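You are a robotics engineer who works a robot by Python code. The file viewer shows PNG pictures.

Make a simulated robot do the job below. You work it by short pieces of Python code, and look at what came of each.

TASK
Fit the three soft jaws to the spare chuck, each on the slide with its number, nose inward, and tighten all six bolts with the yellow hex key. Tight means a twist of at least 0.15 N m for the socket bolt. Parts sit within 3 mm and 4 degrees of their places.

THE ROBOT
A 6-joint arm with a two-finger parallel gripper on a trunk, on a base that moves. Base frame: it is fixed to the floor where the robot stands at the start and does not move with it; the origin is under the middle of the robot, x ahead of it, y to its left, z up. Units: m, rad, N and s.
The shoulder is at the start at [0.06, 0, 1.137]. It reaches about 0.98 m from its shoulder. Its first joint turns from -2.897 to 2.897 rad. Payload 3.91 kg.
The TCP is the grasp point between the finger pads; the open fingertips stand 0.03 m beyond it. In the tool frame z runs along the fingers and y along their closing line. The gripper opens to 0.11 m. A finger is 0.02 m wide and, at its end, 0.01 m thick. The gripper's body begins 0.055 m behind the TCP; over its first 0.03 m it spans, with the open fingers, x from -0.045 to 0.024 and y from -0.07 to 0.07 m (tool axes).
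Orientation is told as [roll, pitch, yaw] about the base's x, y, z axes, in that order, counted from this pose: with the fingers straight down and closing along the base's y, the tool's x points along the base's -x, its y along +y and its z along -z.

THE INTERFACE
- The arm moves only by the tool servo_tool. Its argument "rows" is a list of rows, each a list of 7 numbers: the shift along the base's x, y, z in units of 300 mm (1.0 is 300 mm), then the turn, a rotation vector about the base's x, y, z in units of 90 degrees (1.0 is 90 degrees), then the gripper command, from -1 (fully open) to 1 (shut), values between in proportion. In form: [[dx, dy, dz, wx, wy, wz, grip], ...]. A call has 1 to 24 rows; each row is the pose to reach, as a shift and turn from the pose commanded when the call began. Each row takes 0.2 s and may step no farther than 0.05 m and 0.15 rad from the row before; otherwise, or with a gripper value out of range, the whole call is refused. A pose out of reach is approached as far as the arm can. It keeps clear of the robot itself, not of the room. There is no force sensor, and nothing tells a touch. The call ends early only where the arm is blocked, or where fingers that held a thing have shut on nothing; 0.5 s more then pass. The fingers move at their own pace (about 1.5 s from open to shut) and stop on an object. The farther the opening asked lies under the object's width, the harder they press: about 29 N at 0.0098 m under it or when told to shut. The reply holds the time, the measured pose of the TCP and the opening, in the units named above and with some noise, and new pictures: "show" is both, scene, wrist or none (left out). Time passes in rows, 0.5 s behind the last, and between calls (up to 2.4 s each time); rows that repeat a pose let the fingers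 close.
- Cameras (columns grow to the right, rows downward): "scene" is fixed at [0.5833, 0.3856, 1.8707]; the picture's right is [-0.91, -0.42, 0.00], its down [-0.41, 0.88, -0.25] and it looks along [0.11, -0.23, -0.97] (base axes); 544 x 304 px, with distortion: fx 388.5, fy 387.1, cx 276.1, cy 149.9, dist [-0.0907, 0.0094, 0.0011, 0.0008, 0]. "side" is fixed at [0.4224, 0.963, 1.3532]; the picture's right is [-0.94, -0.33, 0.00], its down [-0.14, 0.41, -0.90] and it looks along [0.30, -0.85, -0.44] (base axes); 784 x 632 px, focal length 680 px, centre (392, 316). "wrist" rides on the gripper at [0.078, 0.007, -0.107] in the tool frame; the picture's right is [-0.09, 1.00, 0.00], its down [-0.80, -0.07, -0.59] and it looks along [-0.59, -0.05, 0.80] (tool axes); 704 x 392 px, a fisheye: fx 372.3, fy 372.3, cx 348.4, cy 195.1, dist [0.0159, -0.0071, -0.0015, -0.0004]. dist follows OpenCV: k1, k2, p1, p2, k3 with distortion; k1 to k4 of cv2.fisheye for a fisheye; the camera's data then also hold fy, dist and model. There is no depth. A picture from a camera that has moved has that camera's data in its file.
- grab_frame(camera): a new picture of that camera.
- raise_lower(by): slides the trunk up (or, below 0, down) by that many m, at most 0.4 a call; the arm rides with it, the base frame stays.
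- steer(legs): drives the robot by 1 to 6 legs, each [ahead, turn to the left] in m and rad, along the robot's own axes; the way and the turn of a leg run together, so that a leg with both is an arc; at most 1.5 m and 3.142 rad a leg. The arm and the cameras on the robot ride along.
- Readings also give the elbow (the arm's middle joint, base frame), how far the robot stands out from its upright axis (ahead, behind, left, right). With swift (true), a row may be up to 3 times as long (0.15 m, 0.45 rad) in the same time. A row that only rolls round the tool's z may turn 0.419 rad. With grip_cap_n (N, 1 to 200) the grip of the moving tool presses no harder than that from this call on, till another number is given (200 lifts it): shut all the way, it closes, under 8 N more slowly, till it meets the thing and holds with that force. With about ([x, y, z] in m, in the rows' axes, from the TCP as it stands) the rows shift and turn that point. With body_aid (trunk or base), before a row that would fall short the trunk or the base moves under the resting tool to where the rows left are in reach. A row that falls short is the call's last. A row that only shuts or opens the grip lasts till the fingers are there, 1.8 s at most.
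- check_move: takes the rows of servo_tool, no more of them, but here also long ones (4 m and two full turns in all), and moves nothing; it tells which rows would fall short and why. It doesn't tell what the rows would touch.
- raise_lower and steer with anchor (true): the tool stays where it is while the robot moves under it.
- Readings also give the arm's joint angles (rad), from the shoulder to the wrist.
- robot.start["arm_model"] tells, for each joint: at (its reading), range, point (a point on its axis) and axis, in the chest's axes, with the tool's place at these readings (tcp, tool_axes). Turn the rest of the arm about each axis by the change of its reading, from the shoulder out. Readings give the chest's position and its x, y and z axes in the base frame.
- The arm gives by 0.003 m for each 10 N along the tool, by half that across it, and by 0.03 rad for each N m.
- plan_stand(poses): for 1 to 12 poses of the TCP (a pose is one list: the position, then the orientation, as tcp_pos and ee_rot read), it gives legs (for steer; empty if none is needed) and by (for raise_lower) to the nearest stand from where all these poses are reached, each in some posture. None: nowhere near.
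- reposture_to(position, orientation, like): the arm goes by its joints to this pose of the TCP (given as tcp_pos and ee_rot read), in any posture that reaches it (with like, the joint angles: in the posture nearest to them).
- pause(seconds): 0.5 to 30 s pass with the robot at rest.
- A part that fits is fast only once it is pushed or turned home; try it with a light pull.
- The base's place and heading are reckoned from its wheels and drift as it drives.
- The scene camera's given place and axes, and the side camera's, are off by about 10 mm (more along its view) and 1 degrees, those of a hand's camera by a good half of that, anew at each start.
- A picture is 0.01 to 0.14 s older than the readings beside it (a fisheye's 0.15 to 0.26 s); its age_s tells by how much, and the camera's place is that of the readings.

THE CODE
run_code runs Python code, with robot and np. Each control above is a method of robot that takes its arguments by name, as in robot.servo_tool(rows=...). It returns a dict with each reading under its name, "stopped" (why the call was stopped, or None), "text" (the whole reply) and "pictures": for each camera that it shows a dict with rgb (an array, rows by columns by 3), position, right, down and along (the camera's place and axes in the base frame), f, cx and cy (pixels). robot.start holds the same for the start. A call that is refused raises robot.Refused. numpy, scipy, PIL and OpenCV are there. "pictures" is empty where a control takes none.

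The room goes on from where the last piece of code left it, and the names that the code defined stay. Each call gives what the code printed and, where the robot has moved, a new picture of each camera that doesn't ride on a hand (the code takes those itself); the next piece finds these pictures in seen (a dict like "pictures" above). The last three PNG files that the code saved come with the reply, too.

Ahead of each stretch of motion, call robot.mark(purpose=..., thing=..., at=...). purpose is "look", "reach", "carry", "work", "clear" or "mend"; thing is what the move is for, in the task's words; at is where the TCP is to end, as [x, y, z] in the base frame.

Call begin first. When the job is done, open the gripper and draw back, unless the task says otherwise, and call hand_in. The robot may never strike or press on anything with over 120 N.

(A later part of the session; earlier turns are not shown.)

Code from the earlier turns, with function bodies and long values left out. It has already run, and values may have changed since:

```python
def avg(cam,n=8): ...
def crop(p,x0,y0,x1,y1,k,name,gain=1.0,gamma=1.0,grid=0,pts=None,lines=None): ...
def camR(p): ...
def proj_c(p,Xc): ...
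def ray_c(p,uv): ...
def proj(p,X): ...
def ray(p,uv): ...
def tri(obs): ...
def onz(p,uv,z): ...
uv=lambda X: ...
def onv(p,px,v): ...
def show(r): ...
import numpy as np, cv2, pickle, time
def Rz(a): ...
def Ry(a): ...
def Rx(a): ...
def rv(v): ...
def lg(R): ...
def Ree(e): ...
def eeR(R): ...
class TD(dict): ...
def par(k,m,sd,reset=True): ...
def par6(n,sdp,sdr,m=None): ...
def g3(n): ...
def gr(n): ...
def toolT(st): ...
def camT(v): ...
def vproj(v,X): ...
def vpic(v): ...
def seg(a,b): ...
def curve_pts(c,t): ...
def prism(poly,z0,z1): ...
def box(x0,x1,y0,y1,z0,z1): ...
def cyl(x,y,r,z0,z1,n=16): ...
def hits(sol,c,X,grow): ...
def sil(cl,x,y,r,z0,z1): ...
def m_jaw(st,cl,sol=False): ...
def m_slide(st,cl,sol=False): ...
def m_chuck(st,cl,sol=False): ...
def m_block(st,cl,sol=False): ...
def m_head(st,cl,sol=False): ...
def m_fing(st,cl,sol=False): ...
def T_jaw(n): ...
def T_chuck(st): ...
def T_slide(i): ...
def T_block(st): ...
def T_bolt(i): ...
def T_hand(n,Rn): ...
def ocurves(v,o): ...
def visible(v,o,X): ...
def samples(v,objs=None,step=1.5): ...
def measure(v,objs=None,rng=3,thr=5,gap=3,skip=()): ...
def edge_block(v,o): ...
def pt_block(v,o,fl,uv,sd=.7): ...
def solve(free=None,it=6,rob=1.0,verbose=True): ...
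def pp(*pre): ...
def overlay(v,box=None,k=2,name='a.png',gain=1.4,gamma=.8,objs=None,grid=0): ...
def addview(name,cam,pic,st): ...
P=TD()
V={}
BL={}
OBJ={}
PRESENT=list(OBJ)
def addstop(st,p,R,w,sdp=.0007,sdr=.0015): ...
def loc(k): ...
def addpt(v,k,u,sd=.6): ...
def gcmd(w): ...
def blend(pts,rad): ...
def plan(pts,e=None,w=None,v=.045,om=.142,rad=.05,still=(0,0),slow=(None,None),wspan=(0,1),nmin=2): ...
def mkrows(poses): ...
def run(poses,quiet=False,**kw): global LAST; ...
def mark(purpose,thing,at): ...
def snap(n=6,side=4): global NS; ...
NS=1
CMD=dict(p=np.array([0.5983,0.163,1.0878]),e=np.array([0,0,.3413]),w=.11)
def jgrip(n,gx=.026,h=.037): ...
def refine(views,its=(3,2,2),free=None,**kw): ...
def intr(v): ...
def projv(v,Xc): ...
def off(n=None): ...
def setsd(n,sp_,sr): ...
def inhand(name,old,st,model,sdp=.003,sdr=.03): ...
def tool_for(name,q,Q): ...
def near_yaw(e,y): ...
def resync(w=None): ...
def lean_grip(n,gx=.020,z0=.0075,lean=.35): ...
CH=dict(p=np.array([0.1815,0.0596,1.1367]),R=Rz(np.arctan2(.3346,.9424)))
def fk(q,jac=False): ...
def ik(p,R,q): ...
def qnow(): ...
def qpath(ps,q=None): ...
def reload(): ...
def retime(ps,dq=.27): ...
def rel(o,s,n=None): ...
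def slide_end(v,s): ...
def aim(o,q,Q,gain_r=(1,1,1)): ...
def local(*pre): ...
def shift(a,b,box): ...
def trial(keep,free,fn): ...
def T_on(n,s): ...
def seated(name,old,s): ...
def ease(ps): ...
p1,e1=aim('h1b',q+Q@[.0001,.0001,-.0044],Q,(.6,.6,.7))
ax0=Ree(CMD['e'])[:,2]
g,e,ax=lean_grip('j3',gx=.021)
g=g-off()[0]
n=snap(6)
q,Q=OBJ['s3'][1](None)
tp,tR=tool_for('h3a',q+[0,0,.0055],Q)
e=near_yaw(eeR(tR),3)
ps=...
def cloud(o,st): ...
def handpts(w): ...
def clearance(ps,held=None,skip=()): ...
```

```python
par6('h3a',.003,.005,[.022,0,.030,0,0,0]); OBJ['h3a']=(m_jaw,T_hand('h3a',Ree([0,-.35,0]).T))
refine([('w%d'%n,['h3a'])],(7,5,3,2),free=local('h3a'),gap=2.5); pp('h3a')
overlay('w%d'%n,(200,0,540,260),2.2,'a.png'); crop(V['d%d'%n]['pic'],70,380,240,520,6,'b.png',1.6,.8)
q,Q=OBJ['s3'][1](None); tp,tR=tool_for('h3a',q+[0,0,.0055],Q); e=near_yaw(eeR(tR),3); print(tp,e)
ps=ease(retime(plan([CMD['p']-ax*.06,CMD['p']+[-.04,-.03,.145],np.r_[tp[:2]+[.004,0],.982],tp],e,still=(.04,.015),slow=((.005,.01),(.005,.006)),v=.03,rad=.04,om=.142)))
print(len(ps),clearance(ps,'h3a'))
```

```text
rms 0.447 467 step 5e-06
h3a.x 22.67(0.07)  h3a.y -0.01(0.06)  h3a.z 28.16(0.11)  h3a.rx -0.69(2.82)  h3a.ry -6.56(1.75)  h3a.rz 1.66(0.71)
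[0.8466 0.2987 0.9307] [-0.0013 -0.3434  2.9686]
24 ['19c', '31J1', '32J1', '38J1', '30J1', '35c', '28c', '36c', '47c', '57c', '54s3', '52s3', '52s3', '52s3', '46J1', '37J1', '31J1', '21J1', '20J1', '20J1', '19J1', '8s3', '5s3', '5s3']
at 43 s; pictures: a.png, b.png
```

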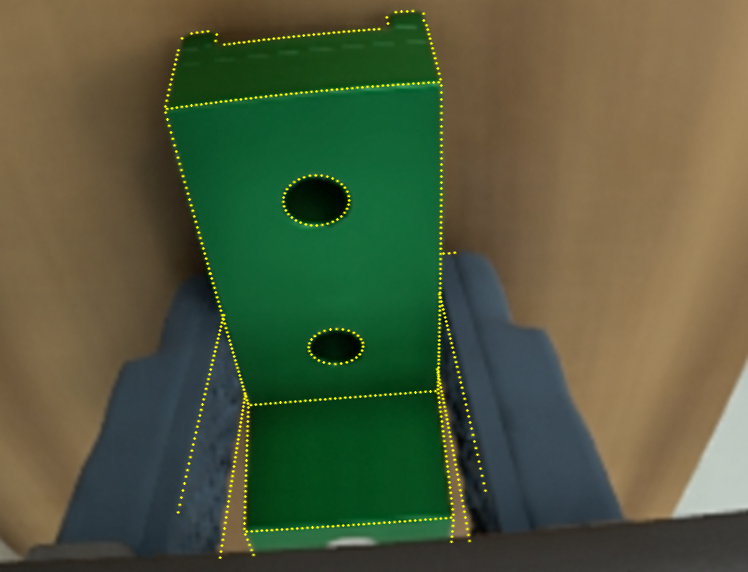

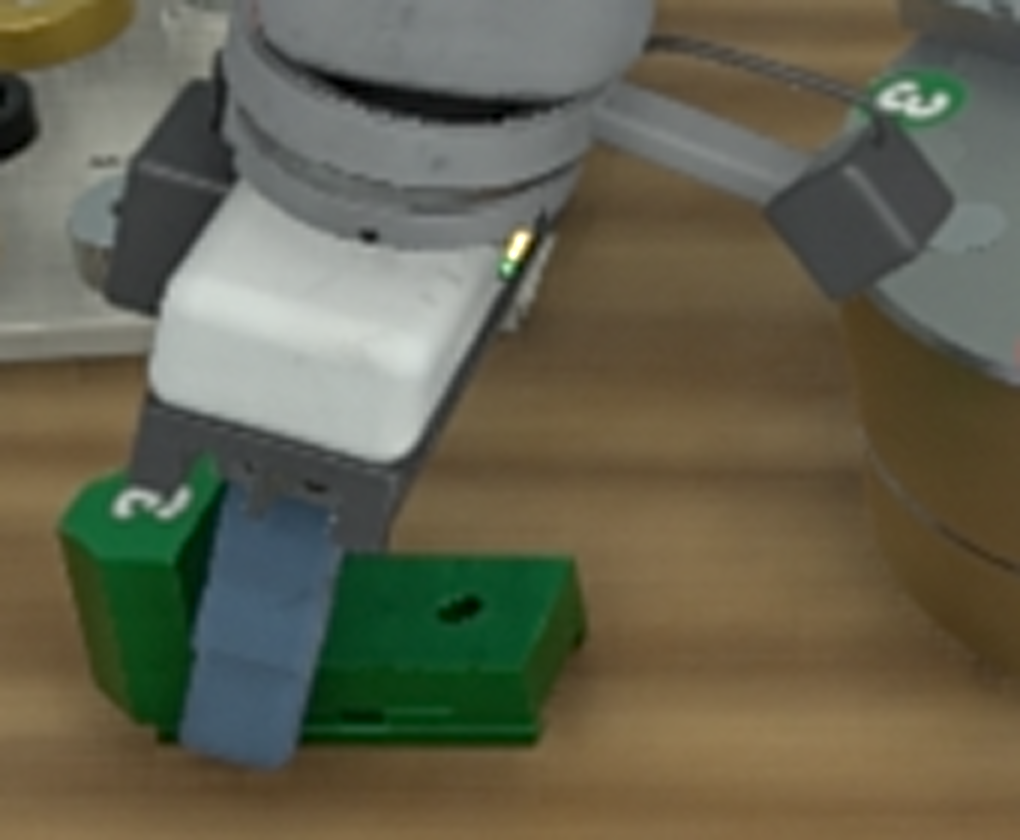

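```python
mark('carry','soft jaw 3',tp-[0,0,.01])
r=run(ps); n=snap(8); inhand('h3b','h3a','t%d'%n,m_jaw,.001,.005)
refine(['w%d'%n,('d%d'%n,['f','h3b'])],(6,4,3,2),free=local('t%d'%n,'h3b'),gap=2.5)
refine(['w%d'%n,('d%d'%n,['f','h3b','J1'])],(2,2),gap=2.5); pp('h3b','J1','J2'); print(off(),rel('h3b','s3'))
overlay('w%d'%n,(100,0,620,260),2.5,'a.png');overlay('d%d'%n,(190,320,340,460),6,'b.png');
crop(V['w%d'%n]['pic'],265,0,415,60,9,'c.png',2.2,.7,pts=slide_end('w%d'%n,'s3'));
```

```text
24 rows t 48.4 tcp [0.8476, 0.2982, 0.9308] err mm [ 1.  -0.5  0.1] mrad [ 1.  0. -5.] w 0.0348 q6 -2.733 chest z 1.1367
rms 0.461 1163 step 4e-06
rms 0.389 17314 step 4e-06
h3b.x 22.84(0.09)  h3b.y 0.19(0.06)  h3b.z 27.91(0.30)  h3b.rx -10.19(2.56)  h3b.ry 14.47(1.61)  h3b.rz -1.11(0.92)
J1.x -0.10(0.46)  J1.y 0.17(0.15)  J1.z -4.09(0.33)  J1.rx 0.85(4.45)  J1.ry -1.16(3.37)  J1.rz 0.51(3.82)
J2.x 0.04(0.19)  J2.y -0.03(0.14)  J2.z -4.78(0.15)  J2.rx -2.64(4.19)  J2.ry -0.02(2.97)  J2.rz -0.49(5.25)
(array([ 0.0002, -0.0009, -0.0005]), array([ 0.0004,  0.0018, -0.0013])) (array([-0.56,  1.05,  5.07]), array([ 9.2, 12.6,  3.3]))
at 48 s; pictures: scene, side, a.png, b.png, c.png
```

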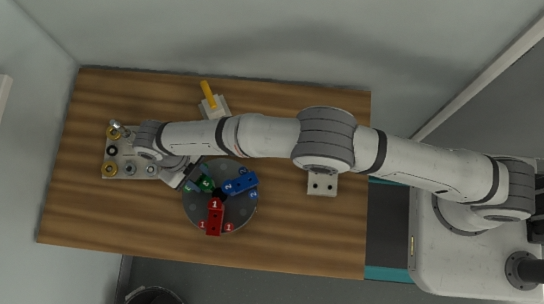

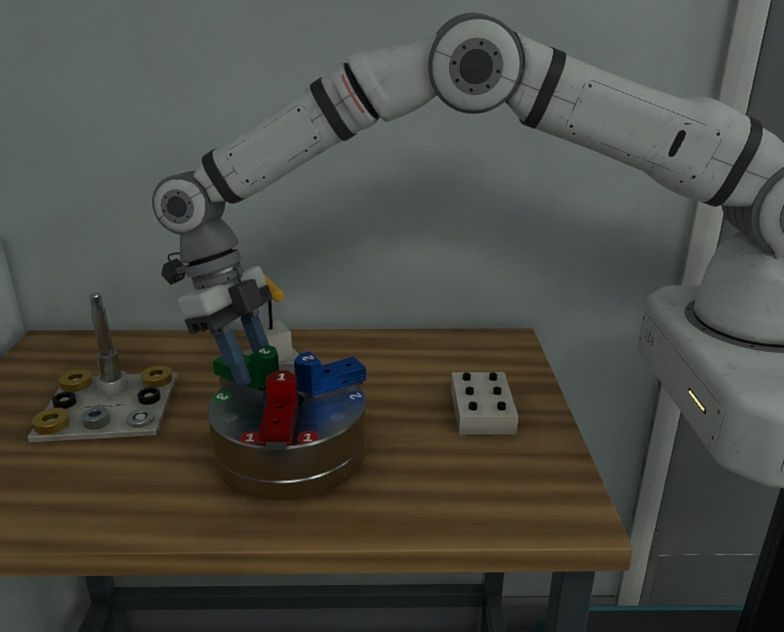

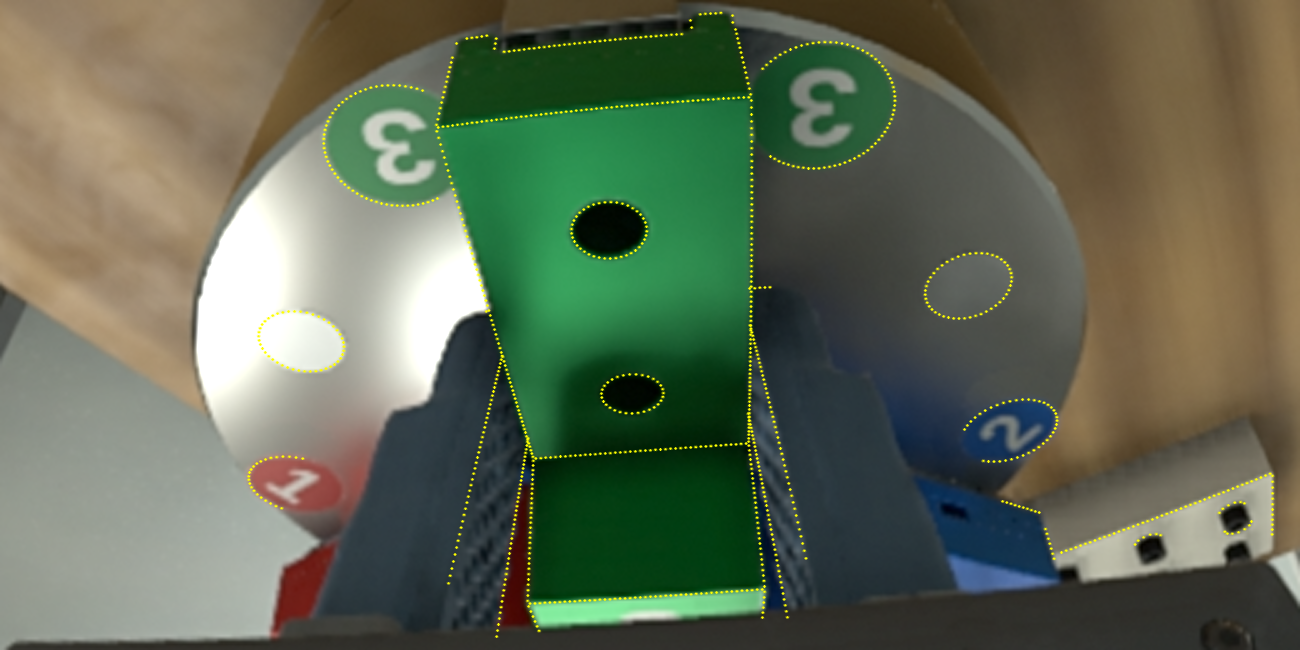

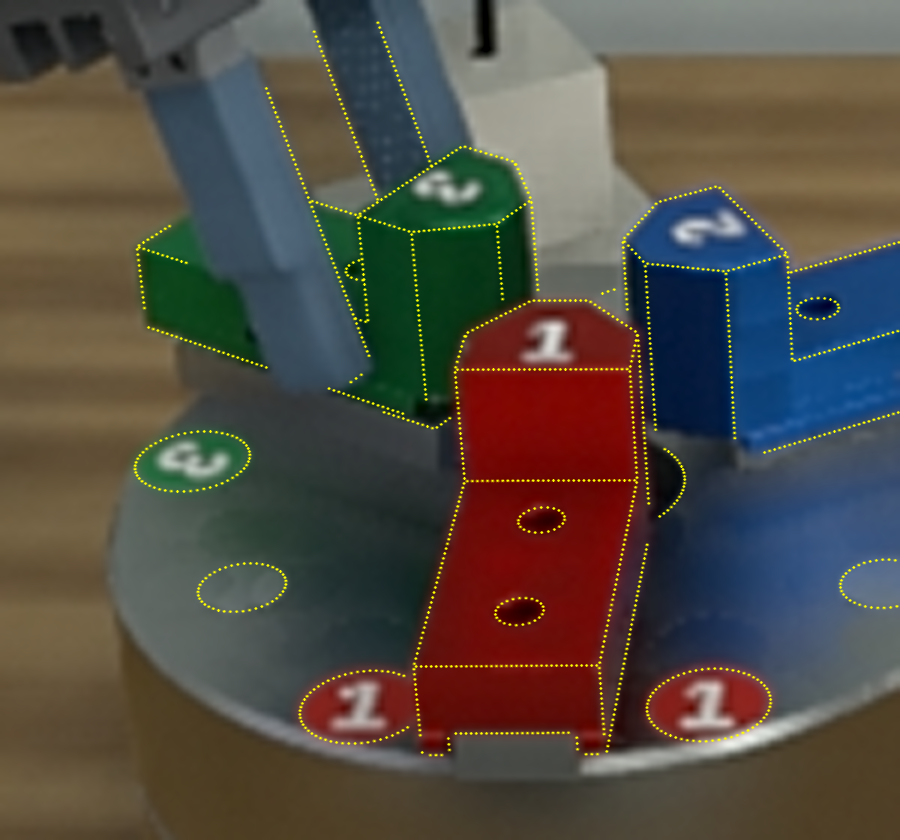

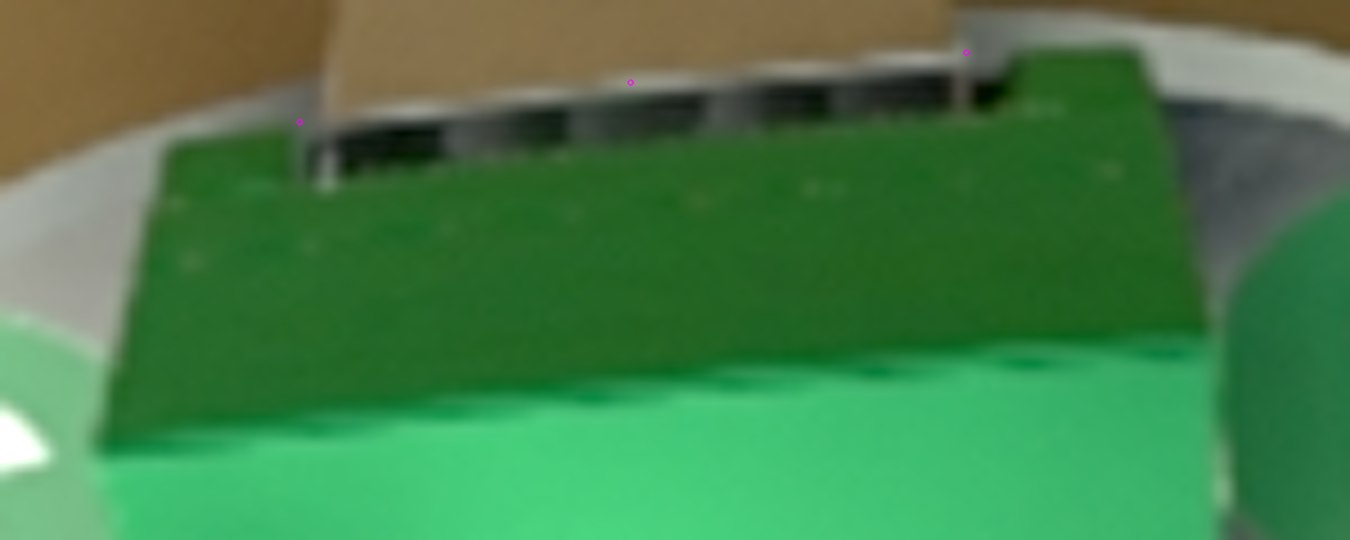

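```python
q,Q=OBJ['s3'][1](None)
p1,e1=aim('h3b',q+Q@[-.0001,.0003,-.0046],Q,(.2,.2,.6))
ps=[(p1+[0,0,z],e1,0) for z in(.008,.0058,.003,.001,.0001,0)]
r=run(ps); n=snap(8); inhand('h3c','h3b','t%d'%n,m_jaw,.001,.01)
refine(['w%d'%n,('d%d'%n,['f','h3c'])],(4,2,2),free=local('t%d'%n,'h3c'),gap=2.5); pp('h3c'); print(off(),rel('h3c','s3'))
crop(V['w%d'%n]['pic'],265,0,415,60,9,'a.png',2.2,.7,pts=slide_end('w%d'%n,'s3'))
crop(V['d%d'%n]['pic'],205,335,295,405,8,'b.png',1.8,.7);
for dz in(0,-.08,-.12):
  CH['p'][2]+=dz
  for i in range(6):
    b=OBJ['b%d'%i][1](None)[0]; print(dz,i,b,ik(b+[0,0,.031],Ree([0,0,.34]),[0,.5,2.3,0,.3,0]).round(2),ik(b+[0,0,.10],Ree([0,0,.34]),[0,.5,2.3,0,.3,0]).round(2))
  CH['p'][2]-=dz
```

```text
6 rows t 49.7 tcp [0.8476, 0.2984, 0.9256] err mm [ 1.2 -1.1  4.5] mrad [ 2. -5. -2.] w 0.0348 q6 -2.735 chest z 1.1367
rms 0.434 1072 step 3e-06
h3c.x 22.86(0.06)  h3c.y 0.35(0.06)  h3c.z 27.80(0.09)  h3c.rx -7.23(2.92)  h3c.ry 2.53(1.58)  h3c.rz 0.26(0.83)
(array([ 0.0013, -0.0009,  0.0033]), array([ 0.0013, -0.0066, -0.0019])) (array([-1.53,  0.24, -0.58]), array([11.9, 20.7,  2.8]))
0 0 [0.6027 0.0977 0.8298] [ 0.29  0.67  2.34 -0.    0.14 -0.29] [ 0.29  0.47  2.36 -0.    0.31 -0.29]
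0 1 [0.5653 0.0843 0.8298] [ 0.33  0.65  2.44 -0.    0.05 -0.32] [ 0.33  0.43  2.47 -0.    0.24 -0.33]
0 2 [0.5894 0.1351 0.8298] [ 0.18  0.66  2.36 -0.    0.12 -0.18] [ 0.18  0.46  2.38 -0.    0.29 -0.18]
0 3 [0.5519 0.1217 0.8298] [ 0.21  0.64  2.47 -0.    0.03 -0.21] [ 0.21  0.42  2.5  -0.    0.23 -0.21]
0 4 [0.576  0.1727 0.8298] [ 0.07  0.66  2.38 -0.    0.1  -0.07] [ 0.07  0.46  2.4  -0.    0.29 -0.07]
0 5 [0.5384 0.1592 0.8298] [ 0.08  0.64  2.49 -0.    0.01 -0.08] [ 0.08  0.41  2.51 -0.    0.22 -0.08]
-0.08 0 [0.6027 0.0977 0.8298] [ 0.29  0.44  2.36 -0.    0.34 -0.29] [ 0.29  0.27  2.33 -0.    0.54 -0.29]
-0.08 1 [0.5653 0.0843 0.8298] [ 0.33  0.4   2.47 -0.    0.28 -0.33] [ 0.33  0.2   2.44 -0.    0.5  -0.33]
-0.08 2 [0.5894 0.1351 0.8298] [ 0.18  0.43  2.38 -0.    0.33 -0.18] [ 0.18  0.25  2.36 -0.    0.53 -0.18]
-0.08 3 [0.5519 0.1217 0.8298] [ 0.21  0.38  2.5  -0.    0.26 -0.21] [ 0.21  0.18  2.47 -0.    0.49 -0.21]
-0.08 4 [0.576  0.1727 0.8298] [ 0.07  0.43  2.4  -0.    0.32 -0.07] [ 0.07  0.24  2.37 -0.    0.52 -0.07]
-0.08 5 [0.5384 0.1592 0.8298] [ 0.08  0.38  2.51 -0.    0.25 -0.08] [ 0.08  0.17  2.49 -0.    0.48 -0.08]
-0.12 0 [0.6027 0.0977 0.8298] [ 0.29  0.34  2.35 -0.    0.46 -0.29] [ 0.29  0.18  2.3  -0.    0.66 -0.29]
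-0.12 1 [0.5653 0.0843 0.8298] [ 0.33  0.28  2.46 -0.    0.41 -0.33] [ 0.33  0.1   2.41 -0.    0.63 -0.33]
-0.12 2 [0.5894 0.1351 0.8298] [ 0.18  0.32  2.38 -0.    0.44 -0.18] [ 0.18  0.16  2.33 -0.    0.65 -0.18]
-0.12 3 [0.5519 0.1217 0.8298] [ 0.21  0.26  2.49 -0.    0.39 -0.21] [ 0.21  0.08  2.44 -0.    0.63 -0.21]
-0.12 4 [0.576  0.1727 0.8298] [ 0.07  0.32  2.39 -0.    0.44 -0.07] [ 0.07  0.15  2.34 -0.    0.65 -0.07]
-0.12 5 [0.5384 0.1592 0.8298] [ 0.08  0.25  2.5  -0.    0.38 -0.08] [ 0.08  0.07  2.45 -0.    0.62 -0.08]
at 50 s; pictures: scene, side, a.png, b.png
```

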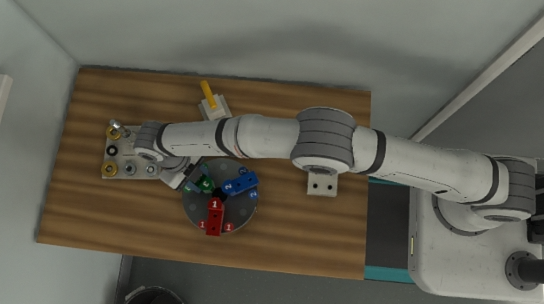

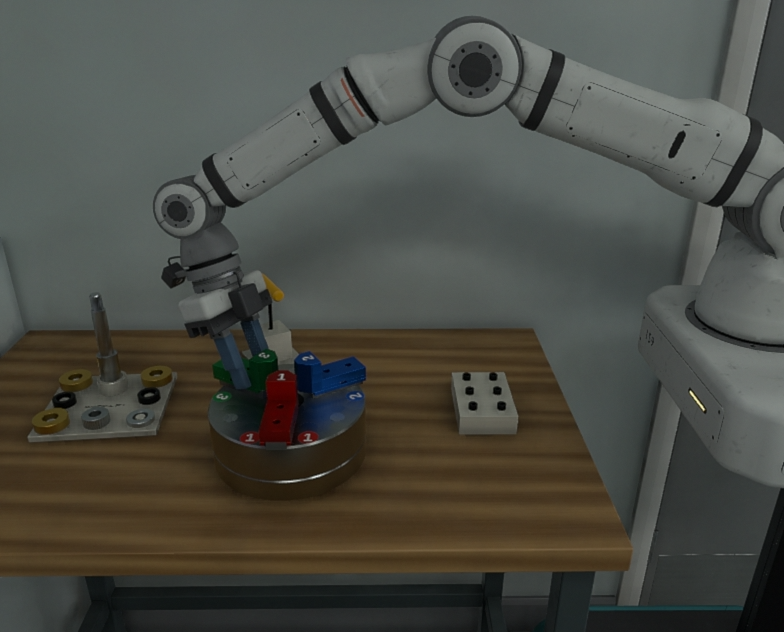

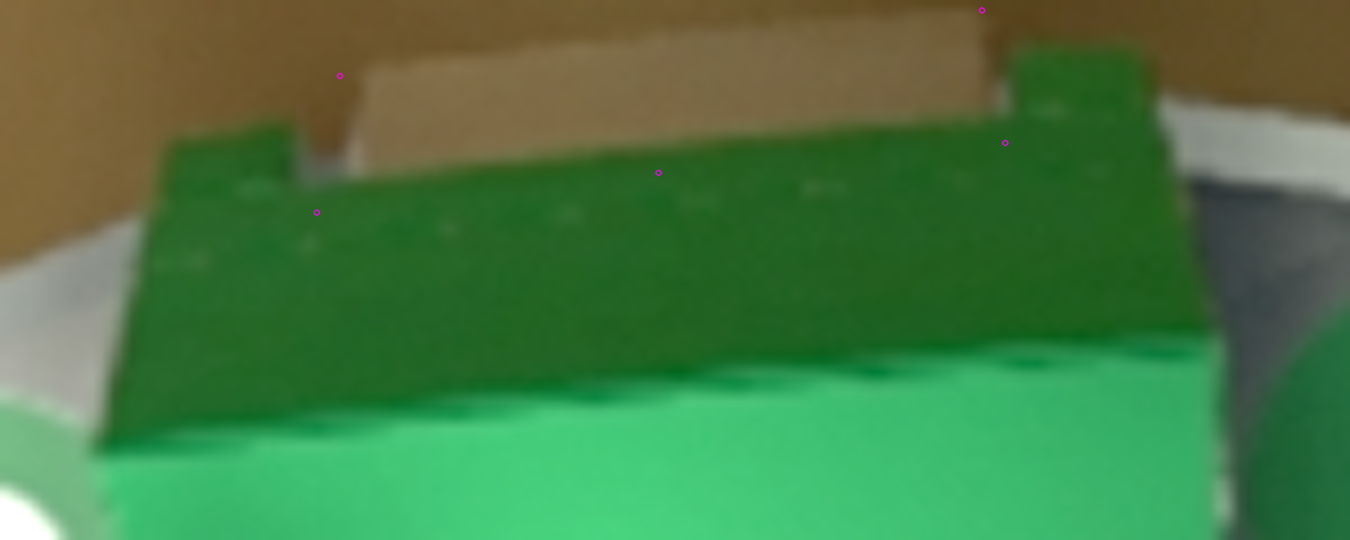

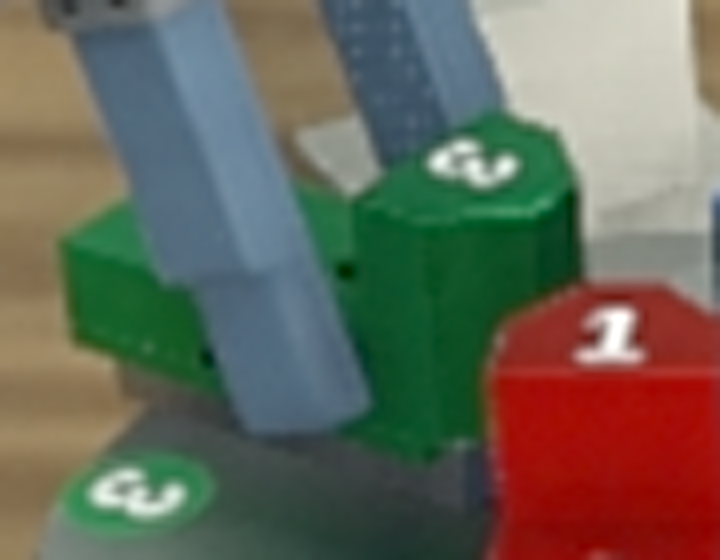

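```python
for k in [k for k in BL if k[1] in('w%d'%n,'d%d'%n)]: del BL[k]
mark('mend','soft jaw 3',CMD['p']+Q@[.0005,.0005,0])
p0=CMD['p'].copy(); p2=p0+Q@[.0005,.0005,.0042]; e2=CMD['e']+[0,-.003,-.002]
ps=[(p0+[0,0,.0046],e2,0),(p2+[0,0,.0004],e2,0),(p2+[0,0,-.0003],e2,0),(p2+[0,0,-.0004],e2,0)]
r=run(ps); n=snap(8); inhand('h3d','h3c','t%d'%n,m_jaw,.0005,.004)
refine(['w%d'%n,('d%d'%n,['f','h3d'])],(4,2,2),free=local('t%d'%n,'h3d'),gap=2.5); pp('h3d'); print(off(),rel('h3d','s3'))
crop(V['w%d'%n]['pic'],265,0,415,60,9,'a.png',2.2,.7,pts=slide_end('w%d'%n,'s3'));
```

```text
4 rows t 50.6 tcp [0.8462, 0.2986, 0.9254] err mm [ 0.4 -0.5  0.5] mrad [-3. -5.  1.] w 0.0348 q6 -2.735 chest z 1.1366
rms 0.444 1113 step 2e-06
h3d.x 22.83(0.06)  h3d.y 0.36(0.05)  h3d.z 27.85(0.09)  h3d.rx -0.18(2.37)  h3d.ry -0.61(1.45)  h3d.rz 0.00(0.81)
(array([ 0.0008, -0.0008, -0.0001]), array([-0.0021, -0.0047,  0.0005])) (array([-0.34,  0.86, -0.25]), array([15.6, 15.9,  3.4]))
at 51 s; pictures: scene, side, a.png
```

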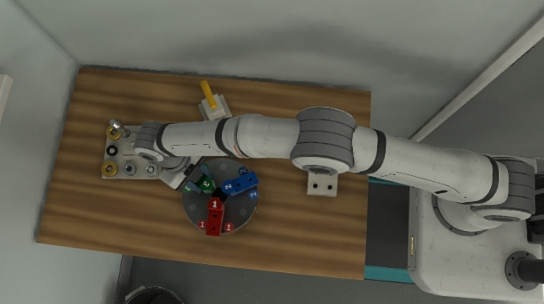

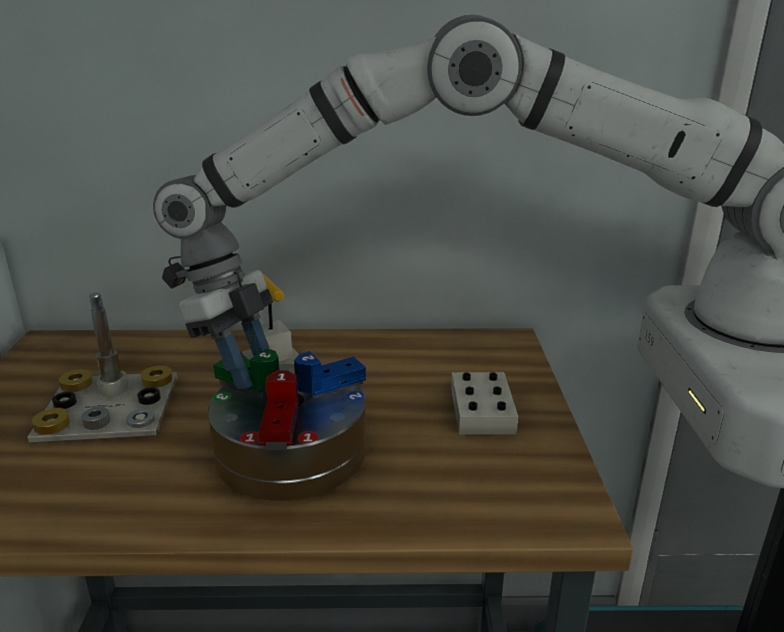

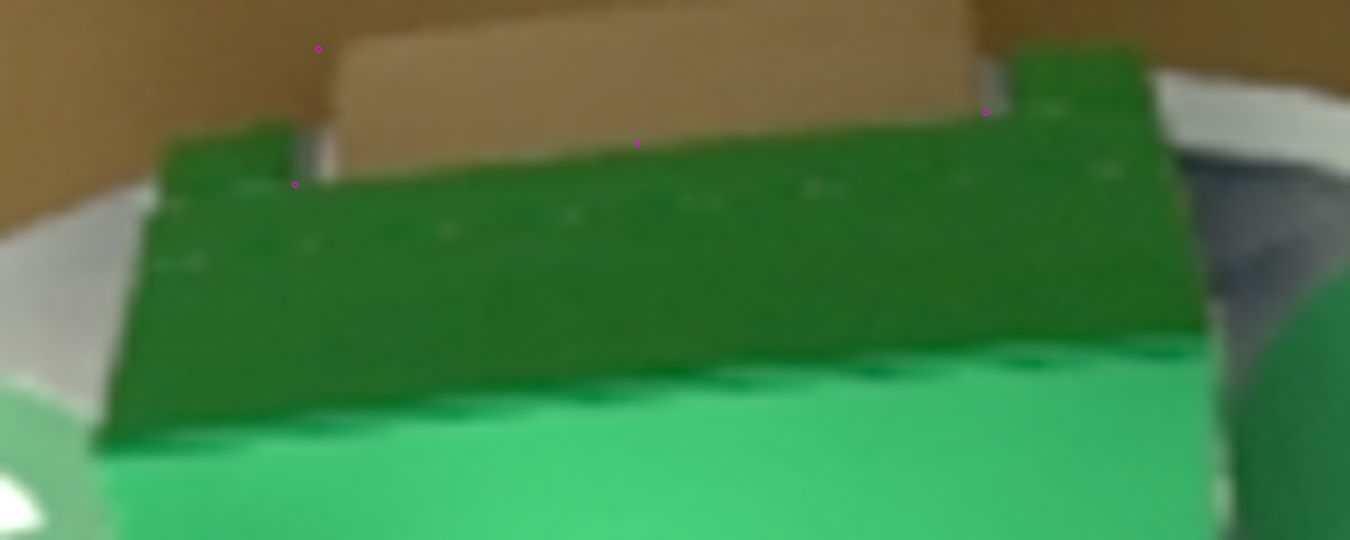

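```python
for k in [k for k in BL if k[1] in('w%d'%n,'d%d'%n)]: del BL[k]
p2=CMD['p']+Q@[.0005,0,-.0042]; e2=CMD['e']
mark('carry','soft jaw 3',p2)
ps=[(p2+[0,0,z],e2,0) for z in(.0037,.002,.0003,0)]
r=run(ps); n=snap(8); inhand('h3e','h3d','t%d'%n,m_jaw,.0005,.004)
refine(['w%d'%n,('d%d'%n,['f','h3e'])],(4,2,2),free=local('t%d'%n,'h3e'),gap=2.5); pp('h3e'); print(off(),rel('h3e','s3'))
crop(V['w%d'%n]['pic'],265,0,415,60,9,'a.png',2.2,.7,pts=slide_end('w%d'%n,'s3'));
```

```text
4 rows t 52.2 tcp [0.8461, 0.2993, 0.9221] err mm [0.8 0.1 1.4] mrad [-2. -4.  1.] w 0.0348 q6 -2.737 chest z 1.1367
rms 0.445 1085 step 4e-06
h3e.x 22.85(0.06)  h3e.y 0.35(0.05)  h3e.z 27.84(0.09)  h3e.rx -0.10(2.39)  h3e.ry -0.06(1.48)  h3e.rz 0.16(0.79)
(array([ 0.0005, -0.0007, -0.0001]), array([-0.0005, -0.0031,  0.0004])) (array([ 0.46,  0.79, -4.43]), array([14.6, 14. ,  3.2]))
at 52 s; pictures: scene, side, a.png
```

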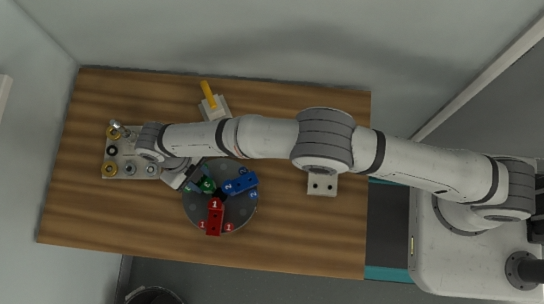

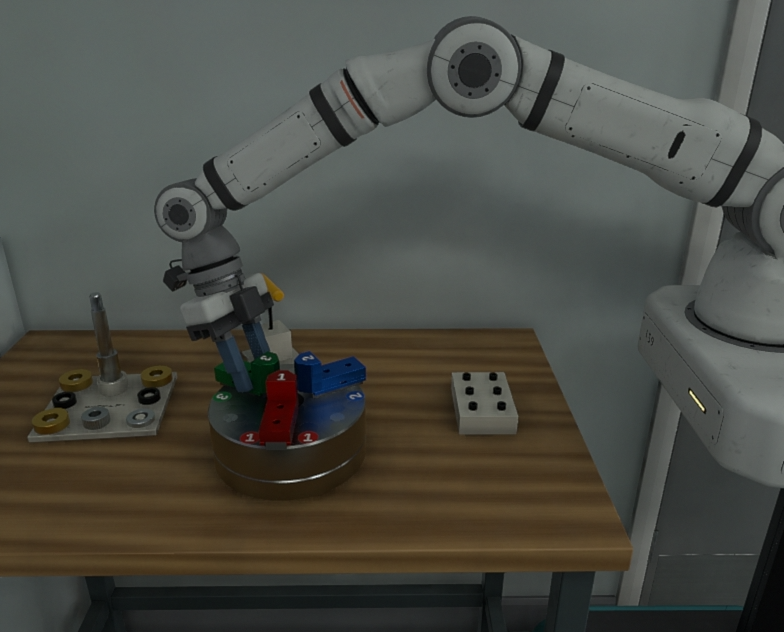

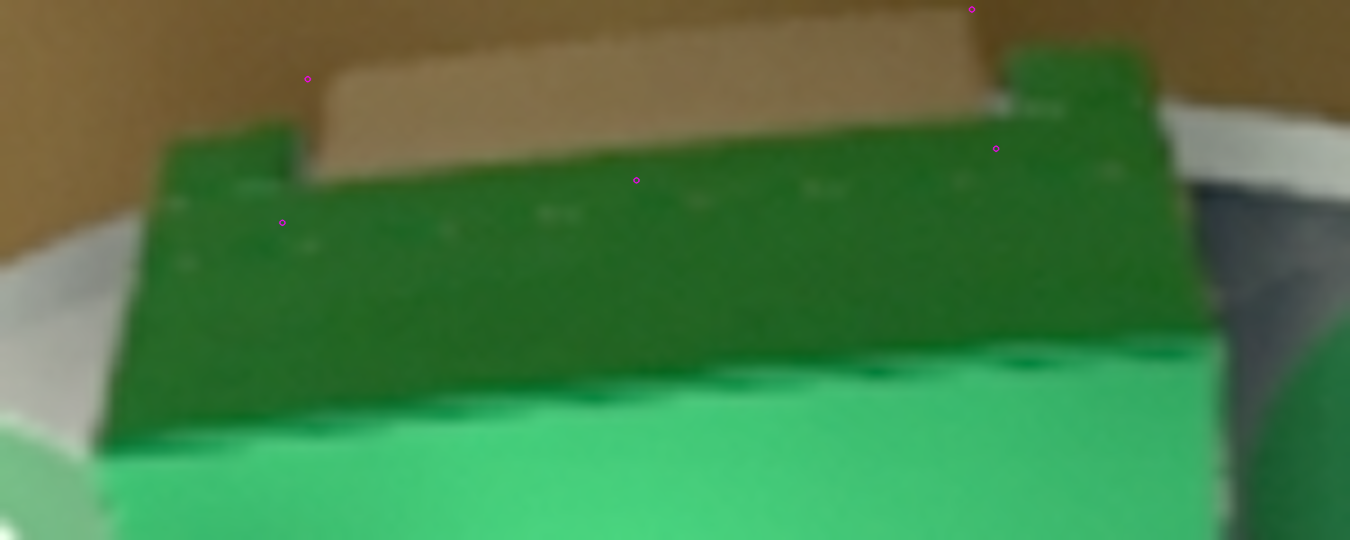

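```python
for k in [k for k in BL if k[1] in('w%d'%n,'d%d'%n,'w19')]: del BL[k]
ax0=Ree(CMD['e'])[:,2]
YAW={2:P['c.a']+2*np.pi/3-np.pi,3:P['c.a']+4*np.pi/3-2*np.pi,1:P['c.a']-np.pi}; print(YAW)
b=OBJ['b0'][1](None)[0]
CMD['w']=.05
ps=[(CMD['p'],CMD['e'],.05)]+retime(plan([CMD['p']-ax0*.085,np.r_[b[:2],.992]],[0,0,YAW[2]],.026,still=(.045,0),v=.04,slow=((.01,.015),None),rad=.035,wspan=(.3,.8)))
print(len(ps),clearance(ps,skip=['h3e'])); print(qpath(ps).round(2)[[0,5,10,-2,-1]])
mark('clear','soft jaw 3',ps[3][0]); 
r=run(ps[:4]); seated('J3','h3e','s3'); n1=snap(6)
mark('reach','bolt',b+[0,0,.031])
r=run(ps[4:]); n2=snap(6)
r=robot.raise_lower(by=-.10); LAST=r; print(r['text'])
CMD['p'][2]-=.10; CH['p'][2]=r['chest position'][2]
n=snap(8)
overlay('w%d'%n,(0,0,704,260),2.2,'a.png');overlay('w%d'%n2,(0,0,704,260),2.2,'b.png');
```

```text
{2: np.float64(0.872438478617048), 3: np.float64(-0.17475907257954937), 1: np.float64(-1.2219566237761472)}
19 ['9c', '12s3', '37s3', '52J2', '43J2', '40J2', '39J2', '35J2', '38J2', '36J2', '39J2', '58J2', '57J2', '59J2', '75J2', '100J2', '125b0', '124b0', '124b0']
[[ 0.04  1.11  1.03  0.16  1.32 -2.74]
 [ 0.11  0.88  1.26  0.22  1.2  -2.42]
 [ 0.17  0.58  1.84  0.24  0.76 -1.9 ]
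 [ 0.28  0.33  2.32  0.02  0.49 -0.9 ]
 [ 0.29  0.31  2.34 -0.    0.49 -0.82]]
4 rows t 53.9 tcp [0.8652, 0.2915, 0.9834] err mm [-0.3 -1.1 -2. ] mrad [-2. -2. -4.] w 0.0497 q6 -2.611 chest z 1.1366
15 rows t 57.5 tcp [0.6034, 0.0989, 0.9909] err mm [ 0.7  1.2 -1.1] mrad [ 2. -2. -3.] w 0.0258 q6 -0.827 chest z 1.1367
t: 59.3
tcp_pos: [0.6034, 0.0993, 0.8926]
ee_rot: [0.0, -0.003, 0.87]
grip_width: 0.0258
joint angles: [0.295, 0.312, 0.0, 2.342, 0.005, 0.483, -0.827]
elbow: [0.3974, 0.0888, 1.4021]
trunk travel left (down, up): [-0.462, 0.148]
robot x, y, heading: [0.182, 0.0593, 0.342]
stands out: [0.465, 0.26, 0.263, 0.263]
chest position: [0.1823, 0.0604, 1.0371]
chest axes: [[0.9423, 0.3347, -0.0002], [-0.3347, 0.9423, 0.0001], [0.0002, 0.0, 1.0]]
at 59 s; pictures: scene, side, a.png, b.png
```

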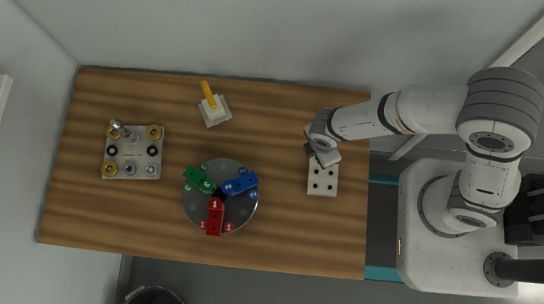

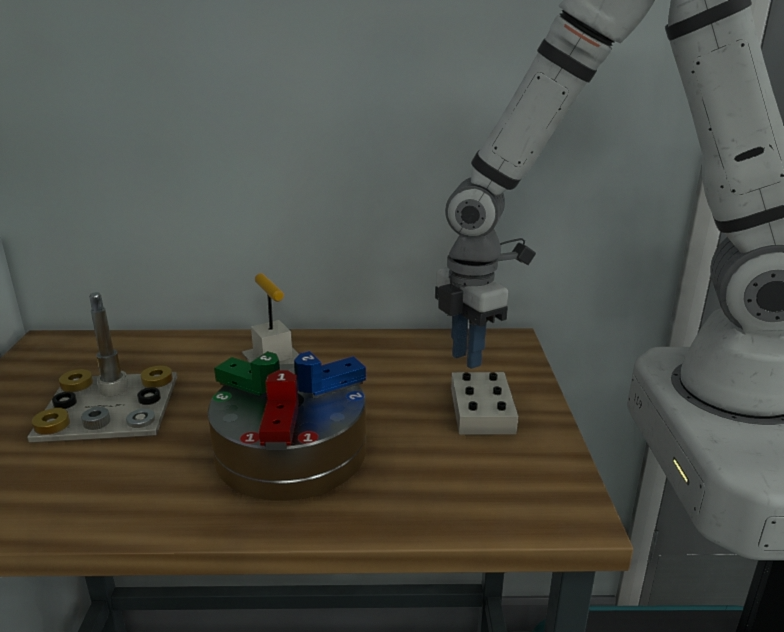

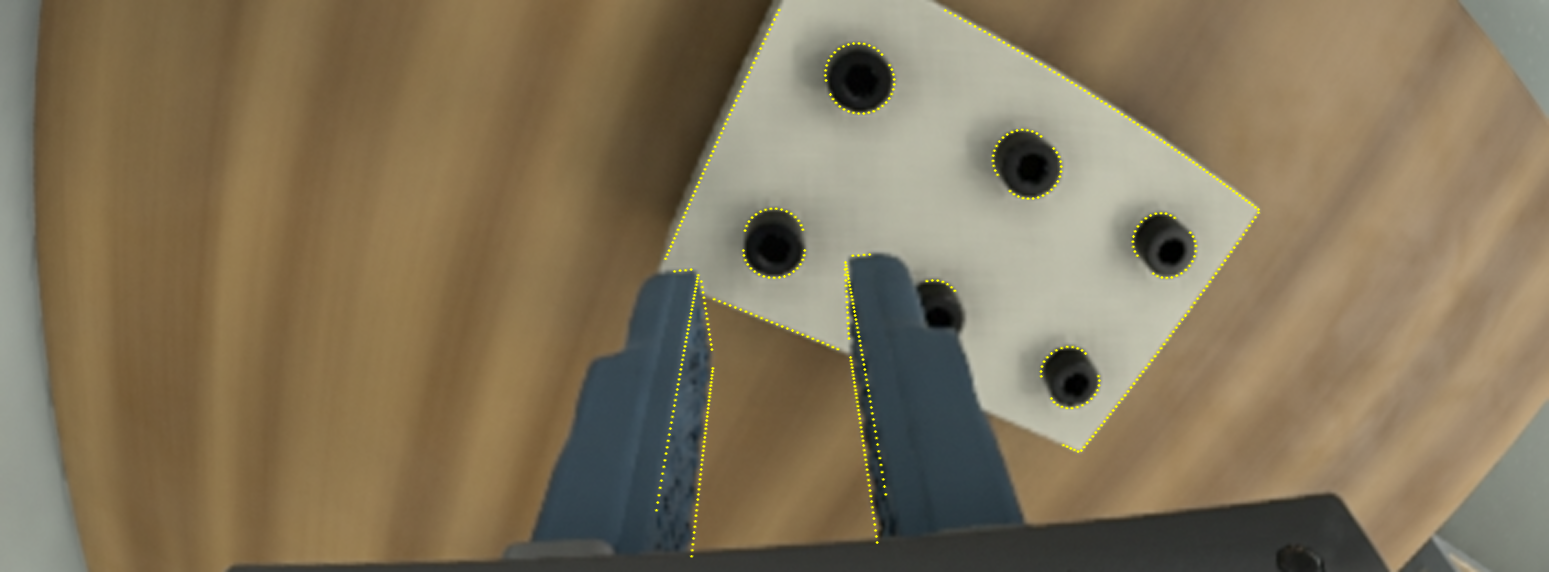

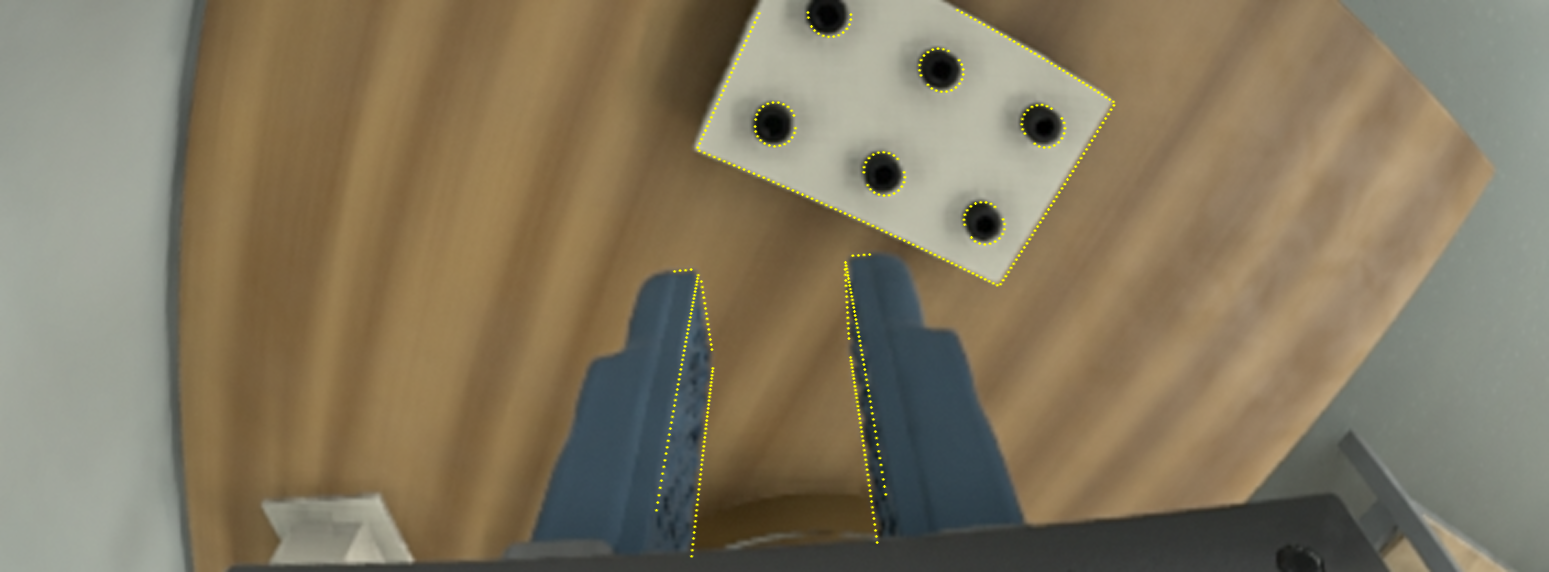

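```python
addview('d%d'%n,'side',avg('side',12),'t%d'%n); addview('s%d'%n,'scene',avg('scene',8),'t%d'%n); NJ=n
refine(['w%d'%n,('d%d'%n,['f','J1','J2','J3']),('s%d'%n,['J1','J2','J3'])],(3,2),gap=2.5); pp('he','','J1','J2','J3','c','b'); print(off())
overlay('d%d'%n,(200,330,380,460),7,'a.png')
b=OBJ['b0'][1](None)[0]; g=b+[0,0,.031]-off()[0]-np.cross(off()[1],[0,0,-.03])
ps=plan([g],v=.015,slow=(None,(.003,.004))); ps+=[(ps[-1][0],ps[-1][1],0.0)]
r=run(ps); n=snap(8)
overlay('w%d'%n,(250,0,600,260),3.5,'b.png',gain=2,gamma=.7);
```

```text
rms 0.383 17585 step 2e-06
he.x -8.59(0.12)  he.y -0.88(0.06)  he.z 4.28(0.34)  he.rx 6.36(1.69)  he.ry 9.13(1.13)  he.rz 10.59(1.19)
jt 33.58(0.05)  jb 30.17(0.06)  jc 44.17(0.12)  jn 57.25(0.10)  jw 17.24(0.02)  jwf 17.35(0.04)  jw2 5.85(0.12)  jh1 20.03(0.06)  jh2 45.84(0.08)  hs 31.58(0.05)  jhr 4.52(0.01)  sw 12.16(0.05)  sa 41.82(0.15)  sb 31.45(0.12)  shr 3.99(0.06)  kw 3.01(1.00)  kh 3.00(1.00)  cbr 20.85(0.11)  cdx 79.17(0.10)  cdy 33.66(0.05)  cdr 11.99(0.02)  cgx 75.39(0.11)  cgr 8.74(0.04)  ba 39.67(0.06)  bb 59.52(0.08)  bs 39.94(0.05)  br 6.41(0.02)  bh 7.78(0.06)  fx 9.70(0.02)  fz 29.71(0.29)  tz 800.34(0.41)  rm 71.47(0.12)  sz 11.52(0.07)  nx 38.00(4.00)  ft 9.00(1.00)  ju 4.90(0.06)  jg 12.01(0.04)
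J1.x -0.26(0.35)  J1.y 0.18(0.12)  J1.z -3.95(0.25)  J1.rx 0.79(4.05)  J1.ry -2.34(2.77)  J1.rz 1.50(2.84)
J2.x 0.03(0.19)  J2.y -0.08(0.29)  J2.z -4.61(0.21)  J2.rx -6.75(3.57)  J2.ry 0.45(2.55)  J2.rz -1.41(4.00)
J3.x 0.28(0.28)  J3.y 0.52(0.29)  J3.z -4.69(0.25)  J3.rx -1.07(4.07)  J3.ry 3.29(2.62)  J3.rz -1.42(4.11)
c.x 787.87(0.29)  c.y 309.11(0.30)  c.z 879.54(0.39)  c.a 1919.85(0.97)
b.x 570.48(0.33)  b.y 128.51(0.34)  b.z 829.78(0.41)  b.a 343.28(1.19)
(array([ 0.0004,  0.001 , -0.0001]), array([ 0.0047, -0.0025, -0.0031]))
5 rows t 61.0 tcp [0.6038, 0.0973, 0.86] err mm [ 1.6  0.8 -0.9] mrad [ 2. -2. -2.] w 0.0123 q6 -0.831 chest z 1.0371
at 61 s; pictures: scene, side, a.png, b.png
```

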